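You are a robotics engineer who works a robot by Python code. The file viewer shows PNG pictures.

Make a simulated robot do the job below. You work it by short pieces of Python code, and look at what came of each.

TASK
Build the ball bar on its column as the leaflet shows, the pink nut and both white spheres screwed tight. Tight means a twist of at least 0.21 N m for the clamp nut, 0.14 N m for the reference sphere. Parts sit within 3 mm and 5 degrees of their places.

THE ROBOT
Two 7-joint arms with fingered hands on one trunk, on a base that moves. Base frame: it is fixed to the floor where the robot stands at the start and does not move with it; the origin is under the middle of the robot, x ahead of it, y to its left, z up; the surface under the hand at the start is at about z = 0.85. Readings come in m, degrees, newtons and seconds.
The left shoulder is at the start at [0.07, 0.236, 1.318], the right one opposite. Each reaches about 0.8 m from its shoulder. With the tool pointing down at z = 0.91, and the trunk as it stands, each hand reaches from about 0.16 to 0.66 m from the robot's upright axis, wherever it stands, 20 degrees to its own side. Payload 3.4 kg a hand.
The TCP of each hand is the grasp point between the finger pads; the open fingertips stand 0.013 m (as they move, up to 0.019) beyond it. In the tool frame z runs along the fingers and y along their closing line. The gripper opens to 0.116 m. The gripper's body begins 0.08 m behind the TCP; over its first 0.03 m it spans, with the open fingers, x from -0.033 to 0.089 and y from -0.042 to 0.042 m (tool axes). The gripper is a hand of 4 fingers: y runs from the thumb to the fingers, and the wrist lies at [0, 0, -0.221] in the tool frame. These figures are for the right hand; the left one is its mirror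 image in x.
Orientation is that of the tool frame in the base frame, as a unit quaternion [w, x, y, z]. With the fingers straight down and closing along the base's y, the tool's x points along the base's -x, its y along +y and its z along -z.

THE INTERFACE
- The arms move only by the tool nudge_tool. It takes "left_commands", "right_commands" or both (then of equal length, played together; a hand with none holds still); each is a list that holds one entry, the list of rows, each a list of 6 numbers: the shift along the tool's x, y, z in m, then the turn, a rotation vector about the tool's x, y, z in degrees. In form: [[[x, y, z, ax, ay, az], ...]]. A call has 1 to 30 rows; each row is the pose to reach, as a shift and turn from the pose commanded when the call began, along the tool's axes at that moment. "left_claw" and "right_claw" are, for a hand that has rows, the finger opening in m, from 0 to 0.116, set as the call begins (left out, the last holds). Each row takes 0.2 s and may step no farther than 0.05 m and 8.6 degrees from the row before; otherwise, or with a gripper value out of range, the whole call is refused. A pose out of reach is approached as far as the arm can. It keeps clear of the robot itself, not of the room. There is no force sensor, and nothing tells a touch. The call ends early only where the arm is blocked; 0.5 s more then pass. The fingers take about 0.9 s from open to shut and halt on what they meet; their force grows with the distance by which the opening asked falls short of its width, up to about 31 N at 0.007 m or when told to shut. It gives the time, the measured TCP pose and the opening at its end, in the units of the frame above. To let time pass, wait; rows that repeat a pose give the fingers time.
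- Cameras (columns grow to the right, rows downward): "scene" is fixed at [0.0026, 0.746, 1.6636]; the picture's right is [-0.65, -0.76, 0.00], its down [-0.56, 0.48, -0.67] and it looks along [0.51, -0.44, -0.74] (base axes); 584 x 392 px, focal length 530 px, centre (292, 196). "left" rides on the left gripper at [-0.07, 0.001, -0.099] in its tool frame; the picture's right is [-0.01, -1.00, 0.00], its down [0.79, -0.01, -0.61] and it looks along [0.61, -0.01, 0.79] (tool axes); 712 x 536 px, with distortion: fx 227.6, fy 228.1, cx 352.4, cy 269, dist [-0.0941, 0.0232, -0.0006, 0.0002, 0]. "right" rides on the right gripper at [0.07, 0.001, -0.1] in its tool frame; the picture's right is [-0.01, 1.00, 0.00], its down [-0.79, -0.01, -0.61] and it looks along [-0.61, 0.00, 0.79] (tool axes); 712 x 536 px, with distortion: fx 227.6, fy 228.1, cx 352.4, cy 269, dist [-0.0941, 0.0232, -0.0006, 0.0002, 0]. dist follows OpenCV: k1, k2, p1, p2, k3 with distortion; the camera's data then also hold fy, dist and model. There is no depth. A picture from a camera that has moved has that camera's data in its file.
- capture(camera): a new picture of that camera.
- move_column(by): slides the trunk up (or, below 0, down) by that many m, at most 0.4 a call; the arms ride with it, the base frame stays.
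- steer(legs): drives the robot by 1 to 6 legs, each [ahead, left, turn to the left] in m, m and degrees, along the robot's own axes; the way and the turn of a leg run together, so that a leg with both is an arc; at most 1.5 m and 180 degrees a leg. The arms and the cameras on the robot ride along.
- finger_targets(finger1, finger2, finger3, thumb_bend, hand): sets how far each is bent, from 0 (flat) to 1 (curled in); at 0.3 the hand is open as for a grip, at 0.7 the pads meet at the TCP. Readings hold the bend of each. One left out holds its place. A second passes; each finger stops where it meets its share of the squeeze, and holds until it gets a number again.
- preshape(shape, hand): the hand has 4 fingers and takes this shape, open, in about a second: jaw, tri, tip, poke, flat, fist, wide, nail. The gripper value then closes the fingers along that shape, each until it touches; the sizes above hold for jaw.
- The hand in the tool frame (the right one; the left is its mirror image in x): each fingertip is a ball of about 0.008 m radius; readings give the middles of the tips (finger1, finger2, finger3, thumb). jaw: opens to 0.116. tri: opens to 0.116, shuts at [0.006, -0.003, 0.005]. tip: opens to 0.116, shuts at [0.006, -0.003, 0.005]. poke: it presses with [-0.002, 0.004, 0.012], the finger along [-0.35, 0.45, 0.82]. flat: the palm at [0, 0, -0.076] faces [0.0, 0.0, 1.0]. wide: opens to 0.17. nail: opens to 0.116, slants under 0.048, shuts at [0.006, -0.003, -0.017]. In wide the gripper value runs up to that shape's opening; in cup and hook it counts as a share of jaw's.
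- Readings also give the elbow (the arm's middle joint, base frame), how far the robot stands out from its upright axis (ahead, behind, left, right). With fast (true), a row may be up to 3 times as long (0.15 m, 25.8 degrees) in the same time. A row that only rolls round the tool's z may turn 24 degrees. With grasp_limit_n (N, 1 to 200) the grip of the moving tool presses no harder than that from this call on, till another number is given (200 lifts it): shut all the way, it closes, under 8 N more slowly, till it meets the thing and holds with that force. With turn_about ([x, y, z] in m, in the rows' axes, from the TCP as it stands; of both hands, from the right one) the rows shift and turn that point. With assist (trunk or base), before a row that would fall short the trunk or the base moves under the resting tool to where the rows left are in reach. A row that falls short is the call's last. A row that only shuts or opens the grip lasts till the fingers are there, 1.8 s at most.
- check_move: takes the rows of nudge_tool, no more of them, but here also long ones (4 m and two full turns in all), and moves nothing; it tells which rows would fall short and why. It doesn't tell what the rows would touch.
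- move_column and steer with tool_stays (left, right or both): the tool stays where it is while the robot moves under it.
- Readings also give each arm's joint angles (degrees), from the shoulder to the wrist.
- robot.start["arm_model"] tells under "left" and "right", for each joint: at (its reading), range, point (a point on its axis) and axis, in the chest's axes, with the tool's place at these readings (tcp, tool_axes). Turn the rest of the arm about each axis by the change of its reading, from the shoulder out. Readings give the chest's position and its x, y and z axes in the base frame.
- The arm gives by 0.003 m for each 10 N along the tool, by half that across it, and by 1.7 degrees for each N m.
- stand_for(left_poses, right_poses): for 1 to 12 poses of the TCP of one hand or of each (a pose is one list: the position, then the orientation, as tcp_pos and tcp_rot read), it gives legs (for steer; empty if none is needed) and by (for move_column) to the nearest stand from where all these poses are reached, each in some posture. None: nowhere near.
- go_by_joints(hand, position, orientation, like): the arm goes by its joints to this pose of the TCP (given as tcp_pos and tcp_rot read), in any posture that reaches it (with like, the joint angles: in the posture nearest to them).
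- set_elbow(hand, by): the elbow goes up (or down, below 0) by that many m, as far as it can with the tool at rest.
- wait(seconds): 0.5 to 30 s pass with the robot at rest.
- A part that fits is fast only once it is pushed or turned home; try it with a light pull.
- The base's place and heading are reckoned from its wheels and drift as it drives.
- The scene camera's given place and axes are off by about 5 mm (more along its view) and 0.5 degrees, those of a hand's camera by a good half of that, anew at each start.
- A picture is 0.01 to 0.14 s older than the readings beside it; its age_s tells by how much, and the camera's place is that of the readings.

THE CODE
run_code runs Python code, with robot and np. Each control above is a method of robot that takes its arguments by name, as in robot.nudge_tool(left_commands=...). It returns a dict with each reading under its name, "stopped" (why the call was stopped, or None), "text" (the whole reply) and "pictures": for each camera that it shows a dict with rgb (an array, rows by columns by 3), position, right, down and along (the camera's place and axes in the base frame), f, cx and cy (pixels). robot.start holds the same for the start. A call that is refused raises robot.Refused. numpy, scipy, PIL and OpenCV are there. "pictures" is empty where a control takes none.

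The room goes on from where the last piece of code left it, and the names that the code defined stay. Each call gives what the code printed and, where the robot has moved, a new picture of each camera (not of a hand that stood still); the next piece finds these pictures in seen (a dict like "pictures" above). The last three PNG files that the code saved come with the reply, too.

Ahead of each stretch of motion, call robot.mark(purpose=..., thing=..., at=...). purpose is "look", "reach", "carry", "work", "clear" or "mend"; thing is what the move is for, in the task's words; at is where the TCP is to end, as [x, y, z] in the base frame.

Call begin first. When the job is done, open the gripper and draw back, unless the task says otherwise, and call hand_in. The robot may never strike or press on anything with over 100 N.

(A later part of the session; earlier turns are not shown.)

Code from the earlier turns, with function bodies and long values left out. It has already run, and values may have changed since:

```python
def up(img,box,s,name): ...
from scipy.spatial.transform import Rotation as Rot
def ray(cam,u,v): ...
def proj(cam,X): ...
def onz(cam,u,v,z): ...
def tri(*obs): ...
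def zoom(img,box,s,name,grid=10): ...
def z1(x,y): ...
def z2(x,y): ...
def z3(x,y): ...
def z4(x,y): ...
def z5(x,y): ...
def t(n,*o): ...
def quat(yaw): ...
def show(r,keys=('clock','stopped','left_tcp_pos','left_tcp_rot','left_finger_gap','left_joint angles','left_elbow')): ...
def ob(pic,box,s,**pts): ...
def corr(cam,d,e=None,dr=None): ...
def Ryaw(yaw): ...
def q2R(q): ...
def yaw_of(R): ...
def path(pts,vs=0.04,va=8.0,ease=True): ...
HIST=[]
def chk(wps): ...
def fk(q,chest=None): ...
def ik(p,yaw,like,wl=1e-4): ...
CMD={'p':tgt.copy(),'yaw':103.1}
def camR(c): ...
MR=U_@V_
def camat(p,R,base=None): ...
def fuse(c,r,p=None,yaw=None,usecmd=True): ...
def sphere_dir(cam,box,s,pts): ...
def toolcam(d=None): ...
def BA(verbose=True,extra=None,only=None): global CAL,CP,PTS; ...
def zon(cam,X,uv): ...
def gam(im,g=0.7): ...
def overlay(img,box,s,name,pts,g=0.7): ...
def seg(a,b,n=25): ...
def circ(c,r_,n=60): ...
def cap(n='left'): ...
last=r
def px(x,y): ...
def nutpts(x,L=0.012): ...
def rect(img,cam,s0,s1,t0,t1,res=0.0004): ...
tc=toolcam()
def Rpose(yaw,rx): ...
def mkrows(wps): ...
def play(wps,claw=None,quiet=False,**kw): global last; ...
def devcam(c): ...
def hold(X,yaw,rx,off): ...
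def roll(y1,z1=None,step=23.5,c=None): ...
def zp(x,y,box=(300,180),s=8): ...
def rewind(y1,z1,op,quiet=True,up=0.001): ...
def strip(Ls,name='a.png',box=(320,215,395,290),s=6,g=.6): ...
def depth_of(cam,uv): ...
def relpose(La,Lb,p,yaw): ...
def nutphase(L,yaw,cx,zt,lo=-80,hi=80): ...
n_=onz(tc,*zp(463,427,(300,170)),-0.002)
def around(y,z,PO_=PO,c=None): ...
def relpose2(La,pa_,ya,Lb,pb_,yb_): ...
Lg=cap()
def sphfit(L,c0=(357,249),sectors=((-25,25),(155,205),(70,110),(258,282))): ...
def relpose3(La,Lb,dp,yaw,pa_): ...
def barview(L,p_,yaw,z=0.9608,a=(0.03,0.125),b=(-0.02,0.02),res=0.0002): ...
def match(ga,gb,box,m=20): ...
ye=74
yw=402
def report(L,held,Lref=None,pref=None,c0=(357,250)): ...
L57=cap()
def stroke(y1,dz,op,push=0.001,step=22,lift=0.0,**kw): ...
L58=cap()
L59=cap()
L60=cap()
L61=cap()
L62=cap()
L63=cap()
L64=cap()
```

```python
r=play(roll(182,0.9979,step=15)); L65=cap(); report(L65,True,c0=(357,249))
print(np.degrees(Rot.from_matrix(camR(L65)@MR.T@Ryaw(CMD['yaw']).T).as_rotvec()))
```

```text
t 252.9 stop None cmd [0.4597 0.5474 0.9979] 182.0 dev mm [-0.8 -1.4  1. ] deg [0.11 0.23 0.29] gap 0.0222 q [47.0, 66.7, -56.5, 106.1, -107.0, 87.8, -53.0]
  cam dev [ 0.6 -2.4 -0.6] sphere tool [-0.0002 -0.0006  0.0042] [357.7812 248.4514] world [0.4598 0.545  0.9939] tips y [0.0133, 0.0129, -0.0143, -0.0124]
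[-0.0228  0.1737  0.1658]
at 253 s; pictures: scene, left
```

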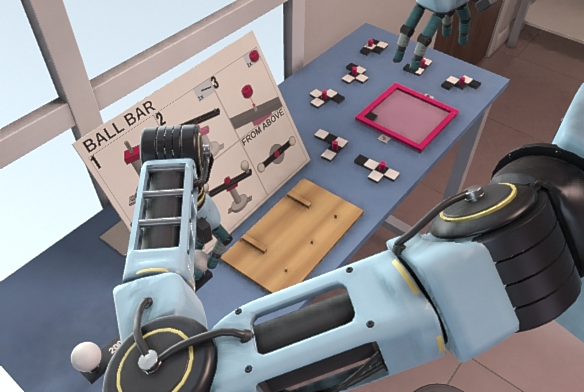

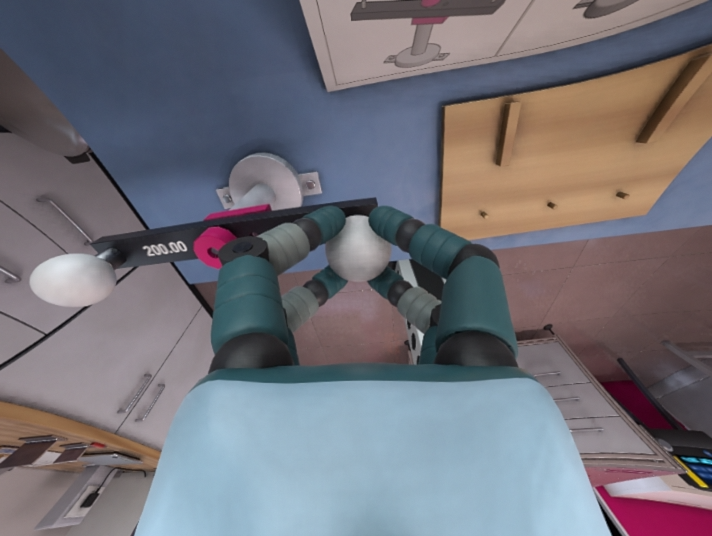

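```python
r=play(roll(80,0.9976,step=13)); L66=cap(); report(L66,True,c0=(357,249))
print(np.degrees(Rot.from_matrix(camR(L66)@MR.T@Ryaw(CMD['yaw']).T).as_rotvec()))
strip([L64,L65,L66],box=(310,190,405,295),s=5,g=.8)
```

```text
t 255.2 stop None cmd [0.4597 0.5474 0.9976] 80.0 dev mm [1.  0.2 0.6] deg [-0.01 -0.16  0.02] gap 0.0222 q [50.5, 67.9, -61.0, 106.6, -105.8, 85.9, -154.6]
  cam dev [1.9 0.5 0.6] sphere tool [-0.0004 -0.0004  0.0042] [357.4957 248.3111] world [0.4607 0.5475 0.9941] tips y [0.0133, 0.0129, -0.0143, -0.0124]
[-0.1179 -0.1751 -0.016 ]
at 255 s; pictures: scene, left, a.png
```

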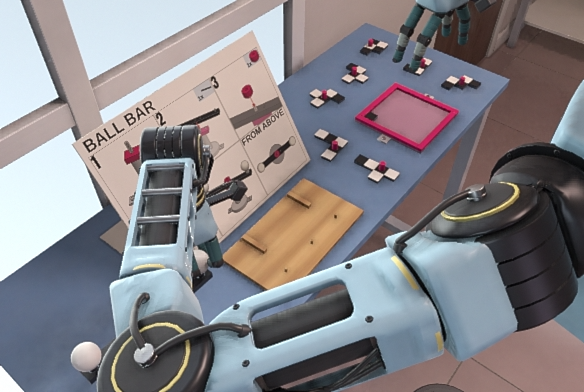

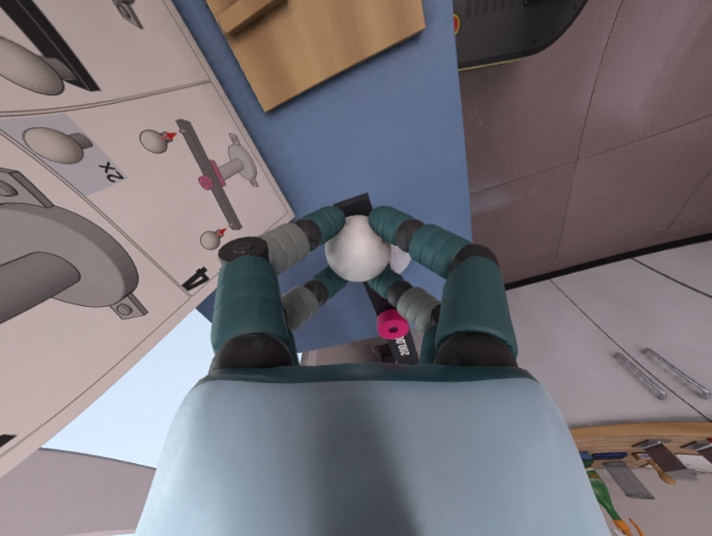

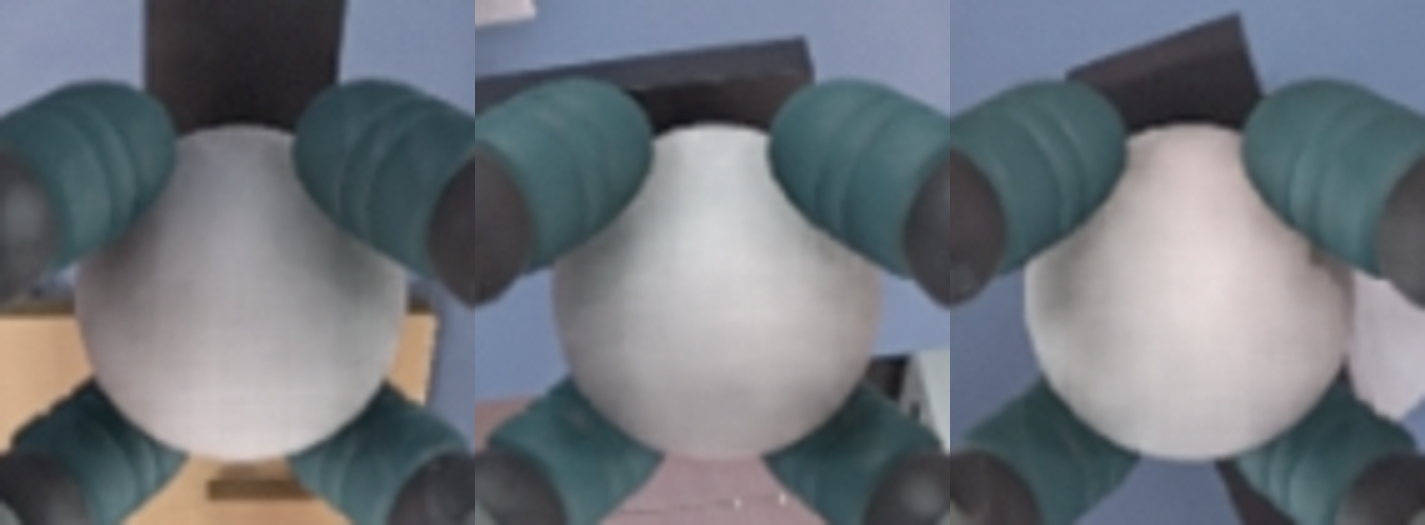

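```python
rewind(yw,0.9985,0.038,quiet=False); L67=cap(); report(L67,False,L57,CMD['p'],c0=(357,248))
def twist(L): return (HIST[-1][4][2]+np.degrees(Rot.from_matrix(camR(L)@MR.T@Ryaw(CMD['yaw']).T).as_rotvec())[2])/2
stroke(yw-100,0.0003,0.0165,push=0.0003,step=14); L68=cap(); report(L68,True,c0=(357,249)); print('twist',twist(L68))
while twist(L68)<0.5 and CMD['yaw']>170:
    play(roll(CMD['yaw']-100,CMD['p'][2]-0.0002,step=14)); L68=cap(); report(L68,True,c0=(357,249)); print('twist',twist(L68))
```

```text
t 259.9 stop None cmd [0.4597 0.5474 0.9985] 402.0 dev mm [-0.2  0.4  1.8] deg [ 0.02  0.25 -0.06] gap 0.0372 q [36.0, 63.0, -42.8, 106.2, -111.7, 92.7, 165.0]
  cam dev [ 3.2  1.1 -0.1] sphere tool [-0.0005  0.001   0.0046] [355.1613 247.6718] world [0.461  0.5469 0.9945] tips y [0.0264, 0.0265, -0.0282, -0.0277]
  vs ref (array([-0.64 , -0.961,  2.035, -0.121, -0.166, -0.135]), 95, 0.078)
t 263.7 stop None cmd [0.4597 0.5474 0.9979] 302.0 dev mm [ 1.2 -0.6  0.4] deg [ 0.    0.   -0.31] gap 0.0193 q [41.3, 65.3, -49.9, 106.4, -109.2, 89.6, 65.9]
  cam dev [ 2.5 -2.3 -0. ] sphere tool [-0.0006  0.0004  0.0042] [356.1494 247.9522] world [0.4609 0.5463 0.9939] tips y [0.0175, 0.0151, -0.014, -0.0154]
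twist -0.29339057919370126
t 266.0 stop None cmd [0.4597 0.5474 0.9977] 202.0 dev mm [-4.3 -0.7 -0.9] deg [0.   0.   1.54] gap 0.0111 q [45.4, 66.6, -55.6, 106.3, -107.7, 87.6, -31.6]
  cam dev [-4.1 -2.2 -2.1] sphere tool [ 0.0021 -0.0023  0.0091] [360.4389 247.4585] world [0.4545 0.543  0.9871] tips y [0.0194, -0.0012, -0.0165, -0.0005]
twist 1.5076457322970795
at 266 s; pictures: scene, left
```

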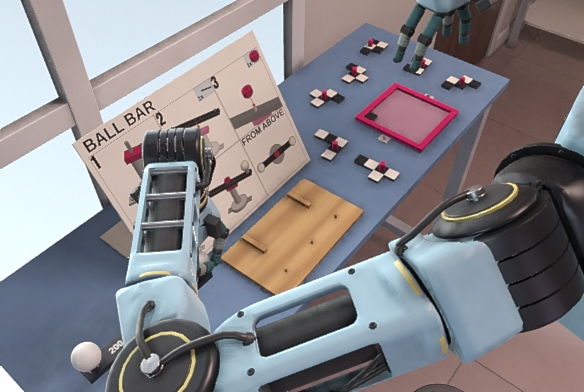

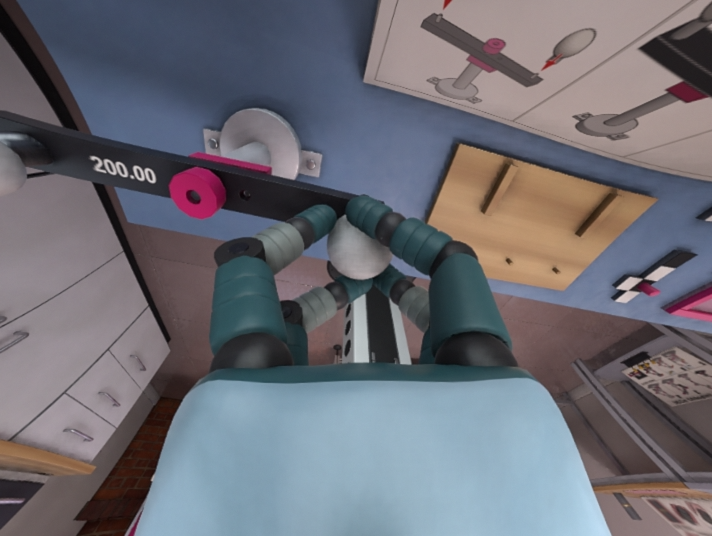

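```python
P68=CMD['p'].copy()
robot.mark(purpose='clear',thing='second white reference sphere',at=[0.37,0.50,1.13])
r=play([[*P68,202]]*3,claw=0.06); L69=cap(); report(L69,False,c0=(357,249)); print(r['left_fingertips'])
print('loaded vs free',relpose(L69,L68,P68,202))
```

```text
t 267.6 stop None cmd [0.4597 0.5474 0.9977] 202.0 dev mm [-0.5 -0.1 -0.8] deg [0.   0.   0.01] gap 0.0601 q [45.7, 66.6, -55.5, 106.4, -107.7, 87.6, -33.1]
  cam dev [ 2.1 -0.9 -1.2] sphere tool [ 0.0011 -0.0006  0.0037] [357.7933 250.776 ] world [0.4595 0.546  0.9933] tips y [0.0381, 0.0396, -0.0377, -0.0377]
[[-0.0187, 0.0381, 0.0055], [0.0199, 0.0396, 0.0047], [0.0188, -0.0377, 0.005], [-0.0187, -0.0377, 0.0051]]
loaded vs free (array([ 4.614,  0.99 ,  0.991, -0.035,  0.201, -1.61 ]), 161, 0.174)
at 268 s; pictures: scene, left
```

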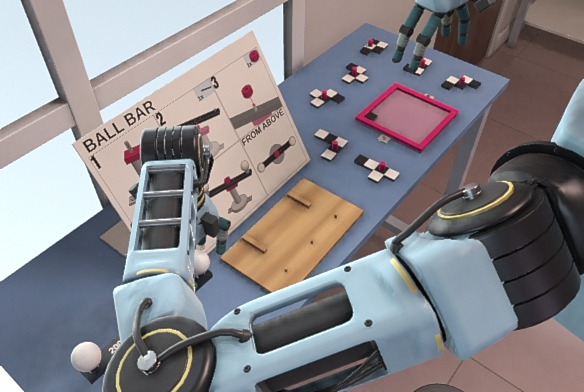

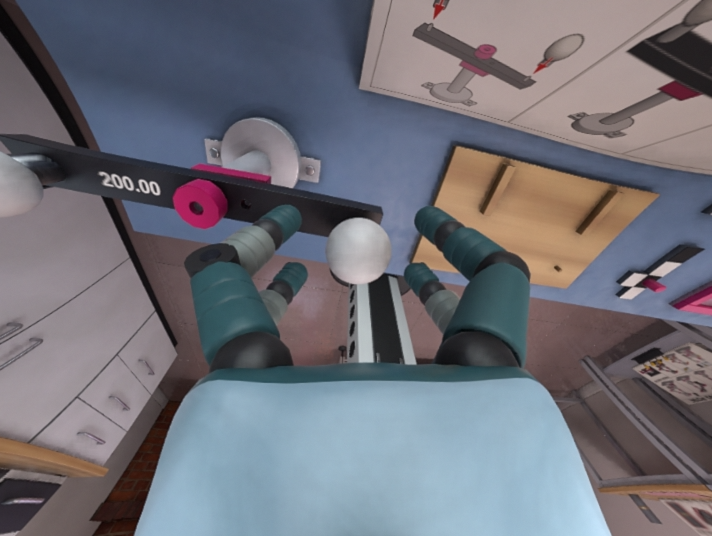

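```python
robot.mark(purpose='clear',thing='second white reference sphere',at=[0.43,0.37,1.12])
r=play(path([[P68[0],P68[1],1.05,202],[0.452,0.50,1.10,200],[0.43,0.37,1.12,192]],vs=[.02,.035,.04]),claw=0.116)
LF=cap(); SF=cap('scene'); cF=corr(fuse(LF,last),CAL['left'])
zoom(gam(SF['rgb'],.85),(55,235,235,392),6,'a.png')
print(proj(cF,[[0.443,0.645,0.96],[0.425,0.7435,0.993],[0.46,0.546,0.993]]))
zoom(gam(LF['rgb'],.75),(0,60,230,220),5,'b.png')
zoom(gam(L69['rgb'],.6),(0,120,260,245),4.5,'c.png')
```

```text
t 270.2 stop None cmd [0.43 0.37 1.12] 192.0 dev mm [-1.3 -0.2  0.8] deg [-0.02  0.23 -0.07] gap 0.1159 q [75.9, 46.5, -70.4, 117.3, -94.4, 102.6, -9.3]
[[  97.1825  108.358 ]
 [-119.4029   76.0057]
 [ 172.4514  112.6862]]
at 270 s; pictures: scene, left, a.png, b.png, c.png
```

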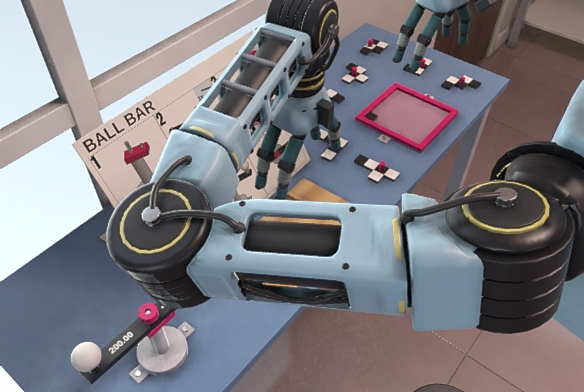

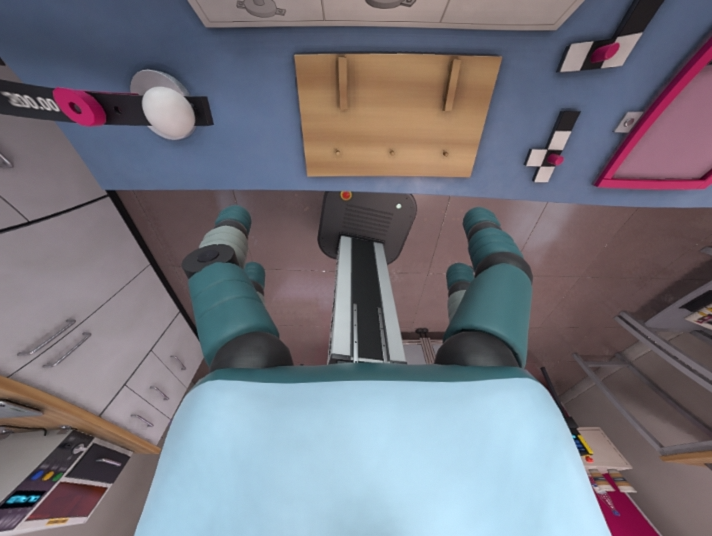

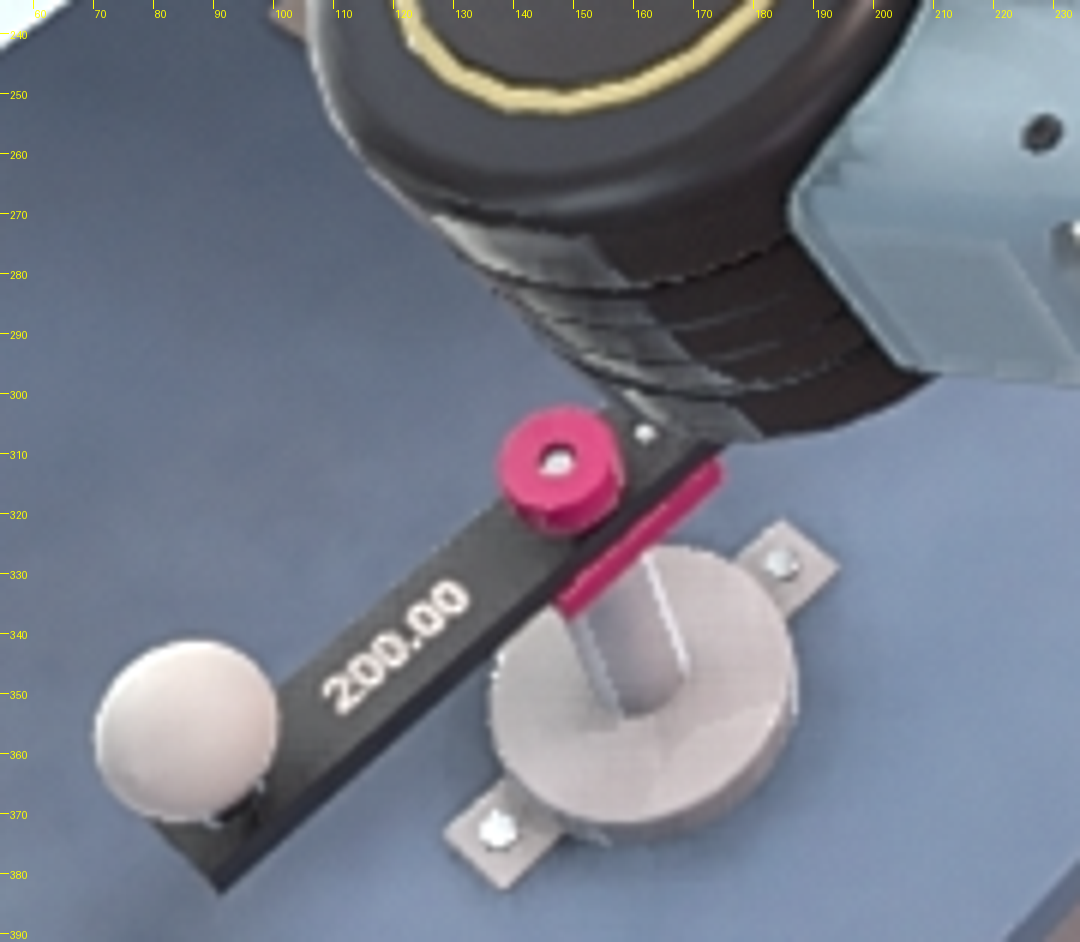

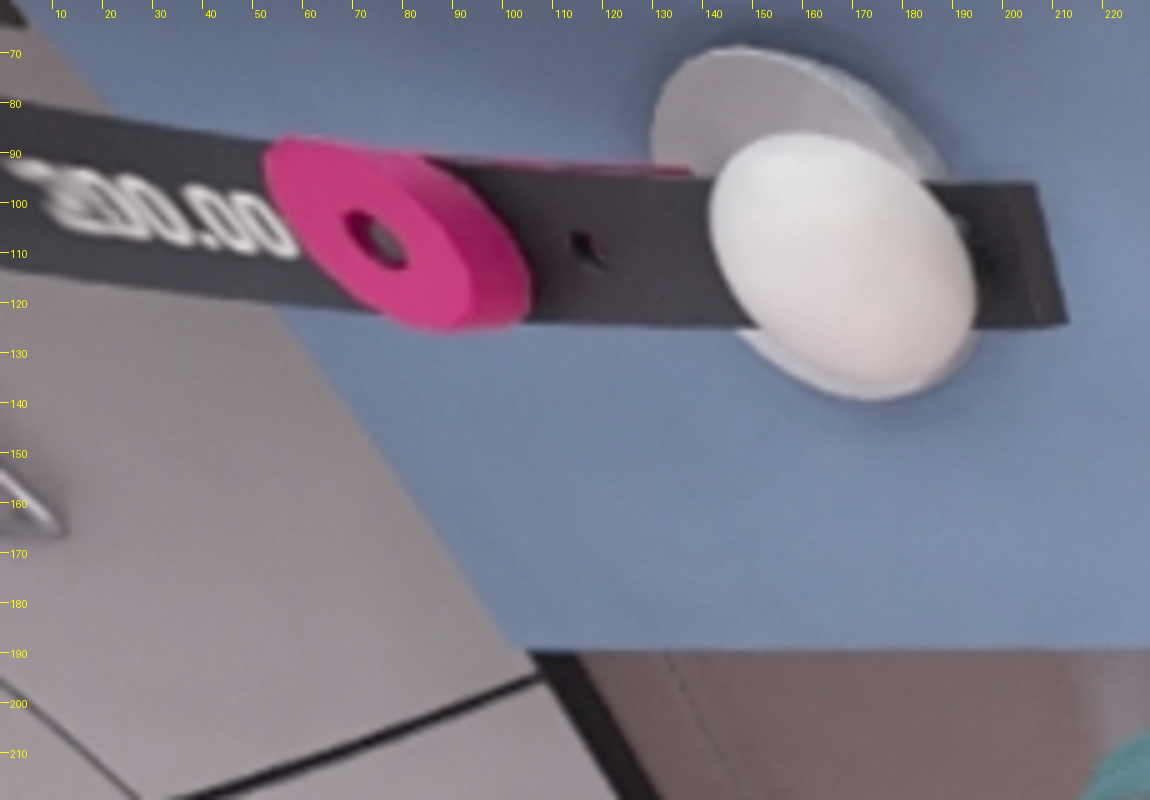

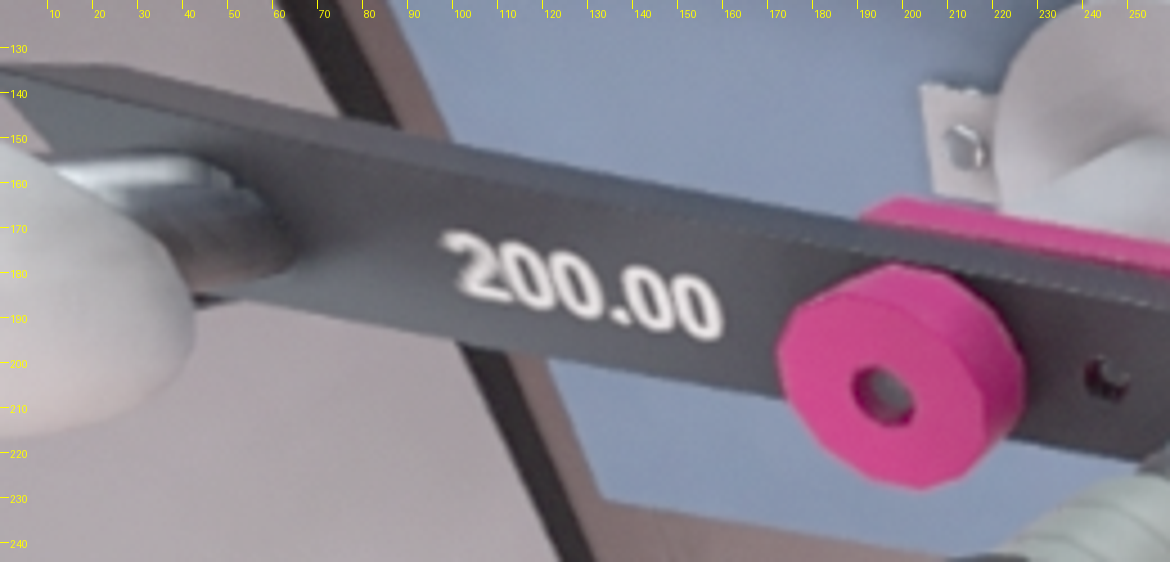

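```python
f69=fuse(L69,{'left_tcp_pos':P68+[-.0005,-.0001,-.0008],'left_tcp_rot':quat(202)},P68,202); zt=f69['tp'][2]-0.9795
nc_=onz(tc,*zp(885,396,(0,120),4.5),zt); print(nc_,f69['tp']+Ryaw(202)@nc_)
print('nut angle now',nutphase(L69,202,nc_,zt,-10,130),nutphase(L69,202,nc_,zt,0,110),'after tightening',nutphase(Lg,190,n_,-0.002))
c69=corr(f69,CAL['left'])
a=onz(c69,*zp(240,300,(0,120),4.5),.961); b=onz(c69,*zp(1100,453,(0,120),4.5),.961); d=b-a; print('bar direction',np.degrees(np.arctan2(d[1],d[0]))%360,'saddle 280.6')
print('board corners',onz(cF,295,54,.86),onz(cF,308,177,.86),'were',PTS['c4'],PTS['c1'])
```

```text
[-0.0203  0.0962  0.0176] [0.4431 0.6437 0.9795]
nut angle now (np.float64(22.5), np.float64(0.14)) (np.float64(22.5), np.float64(0.14)) after tightening (np.float64(21.6), np.float64(0.16))
bar direction 280.4272964205549 saddle 280.6
board corners [0.5331 0.4689 0.86  ] [0.3854 0.4354 0.86  ] were [0.5326 0.4687 0.8601] [0.387  0.4352 0.8598]
at 270 s; pictures: none, as the robot has not moved
```

Request:
hand_in()

```text
Handed in.
```

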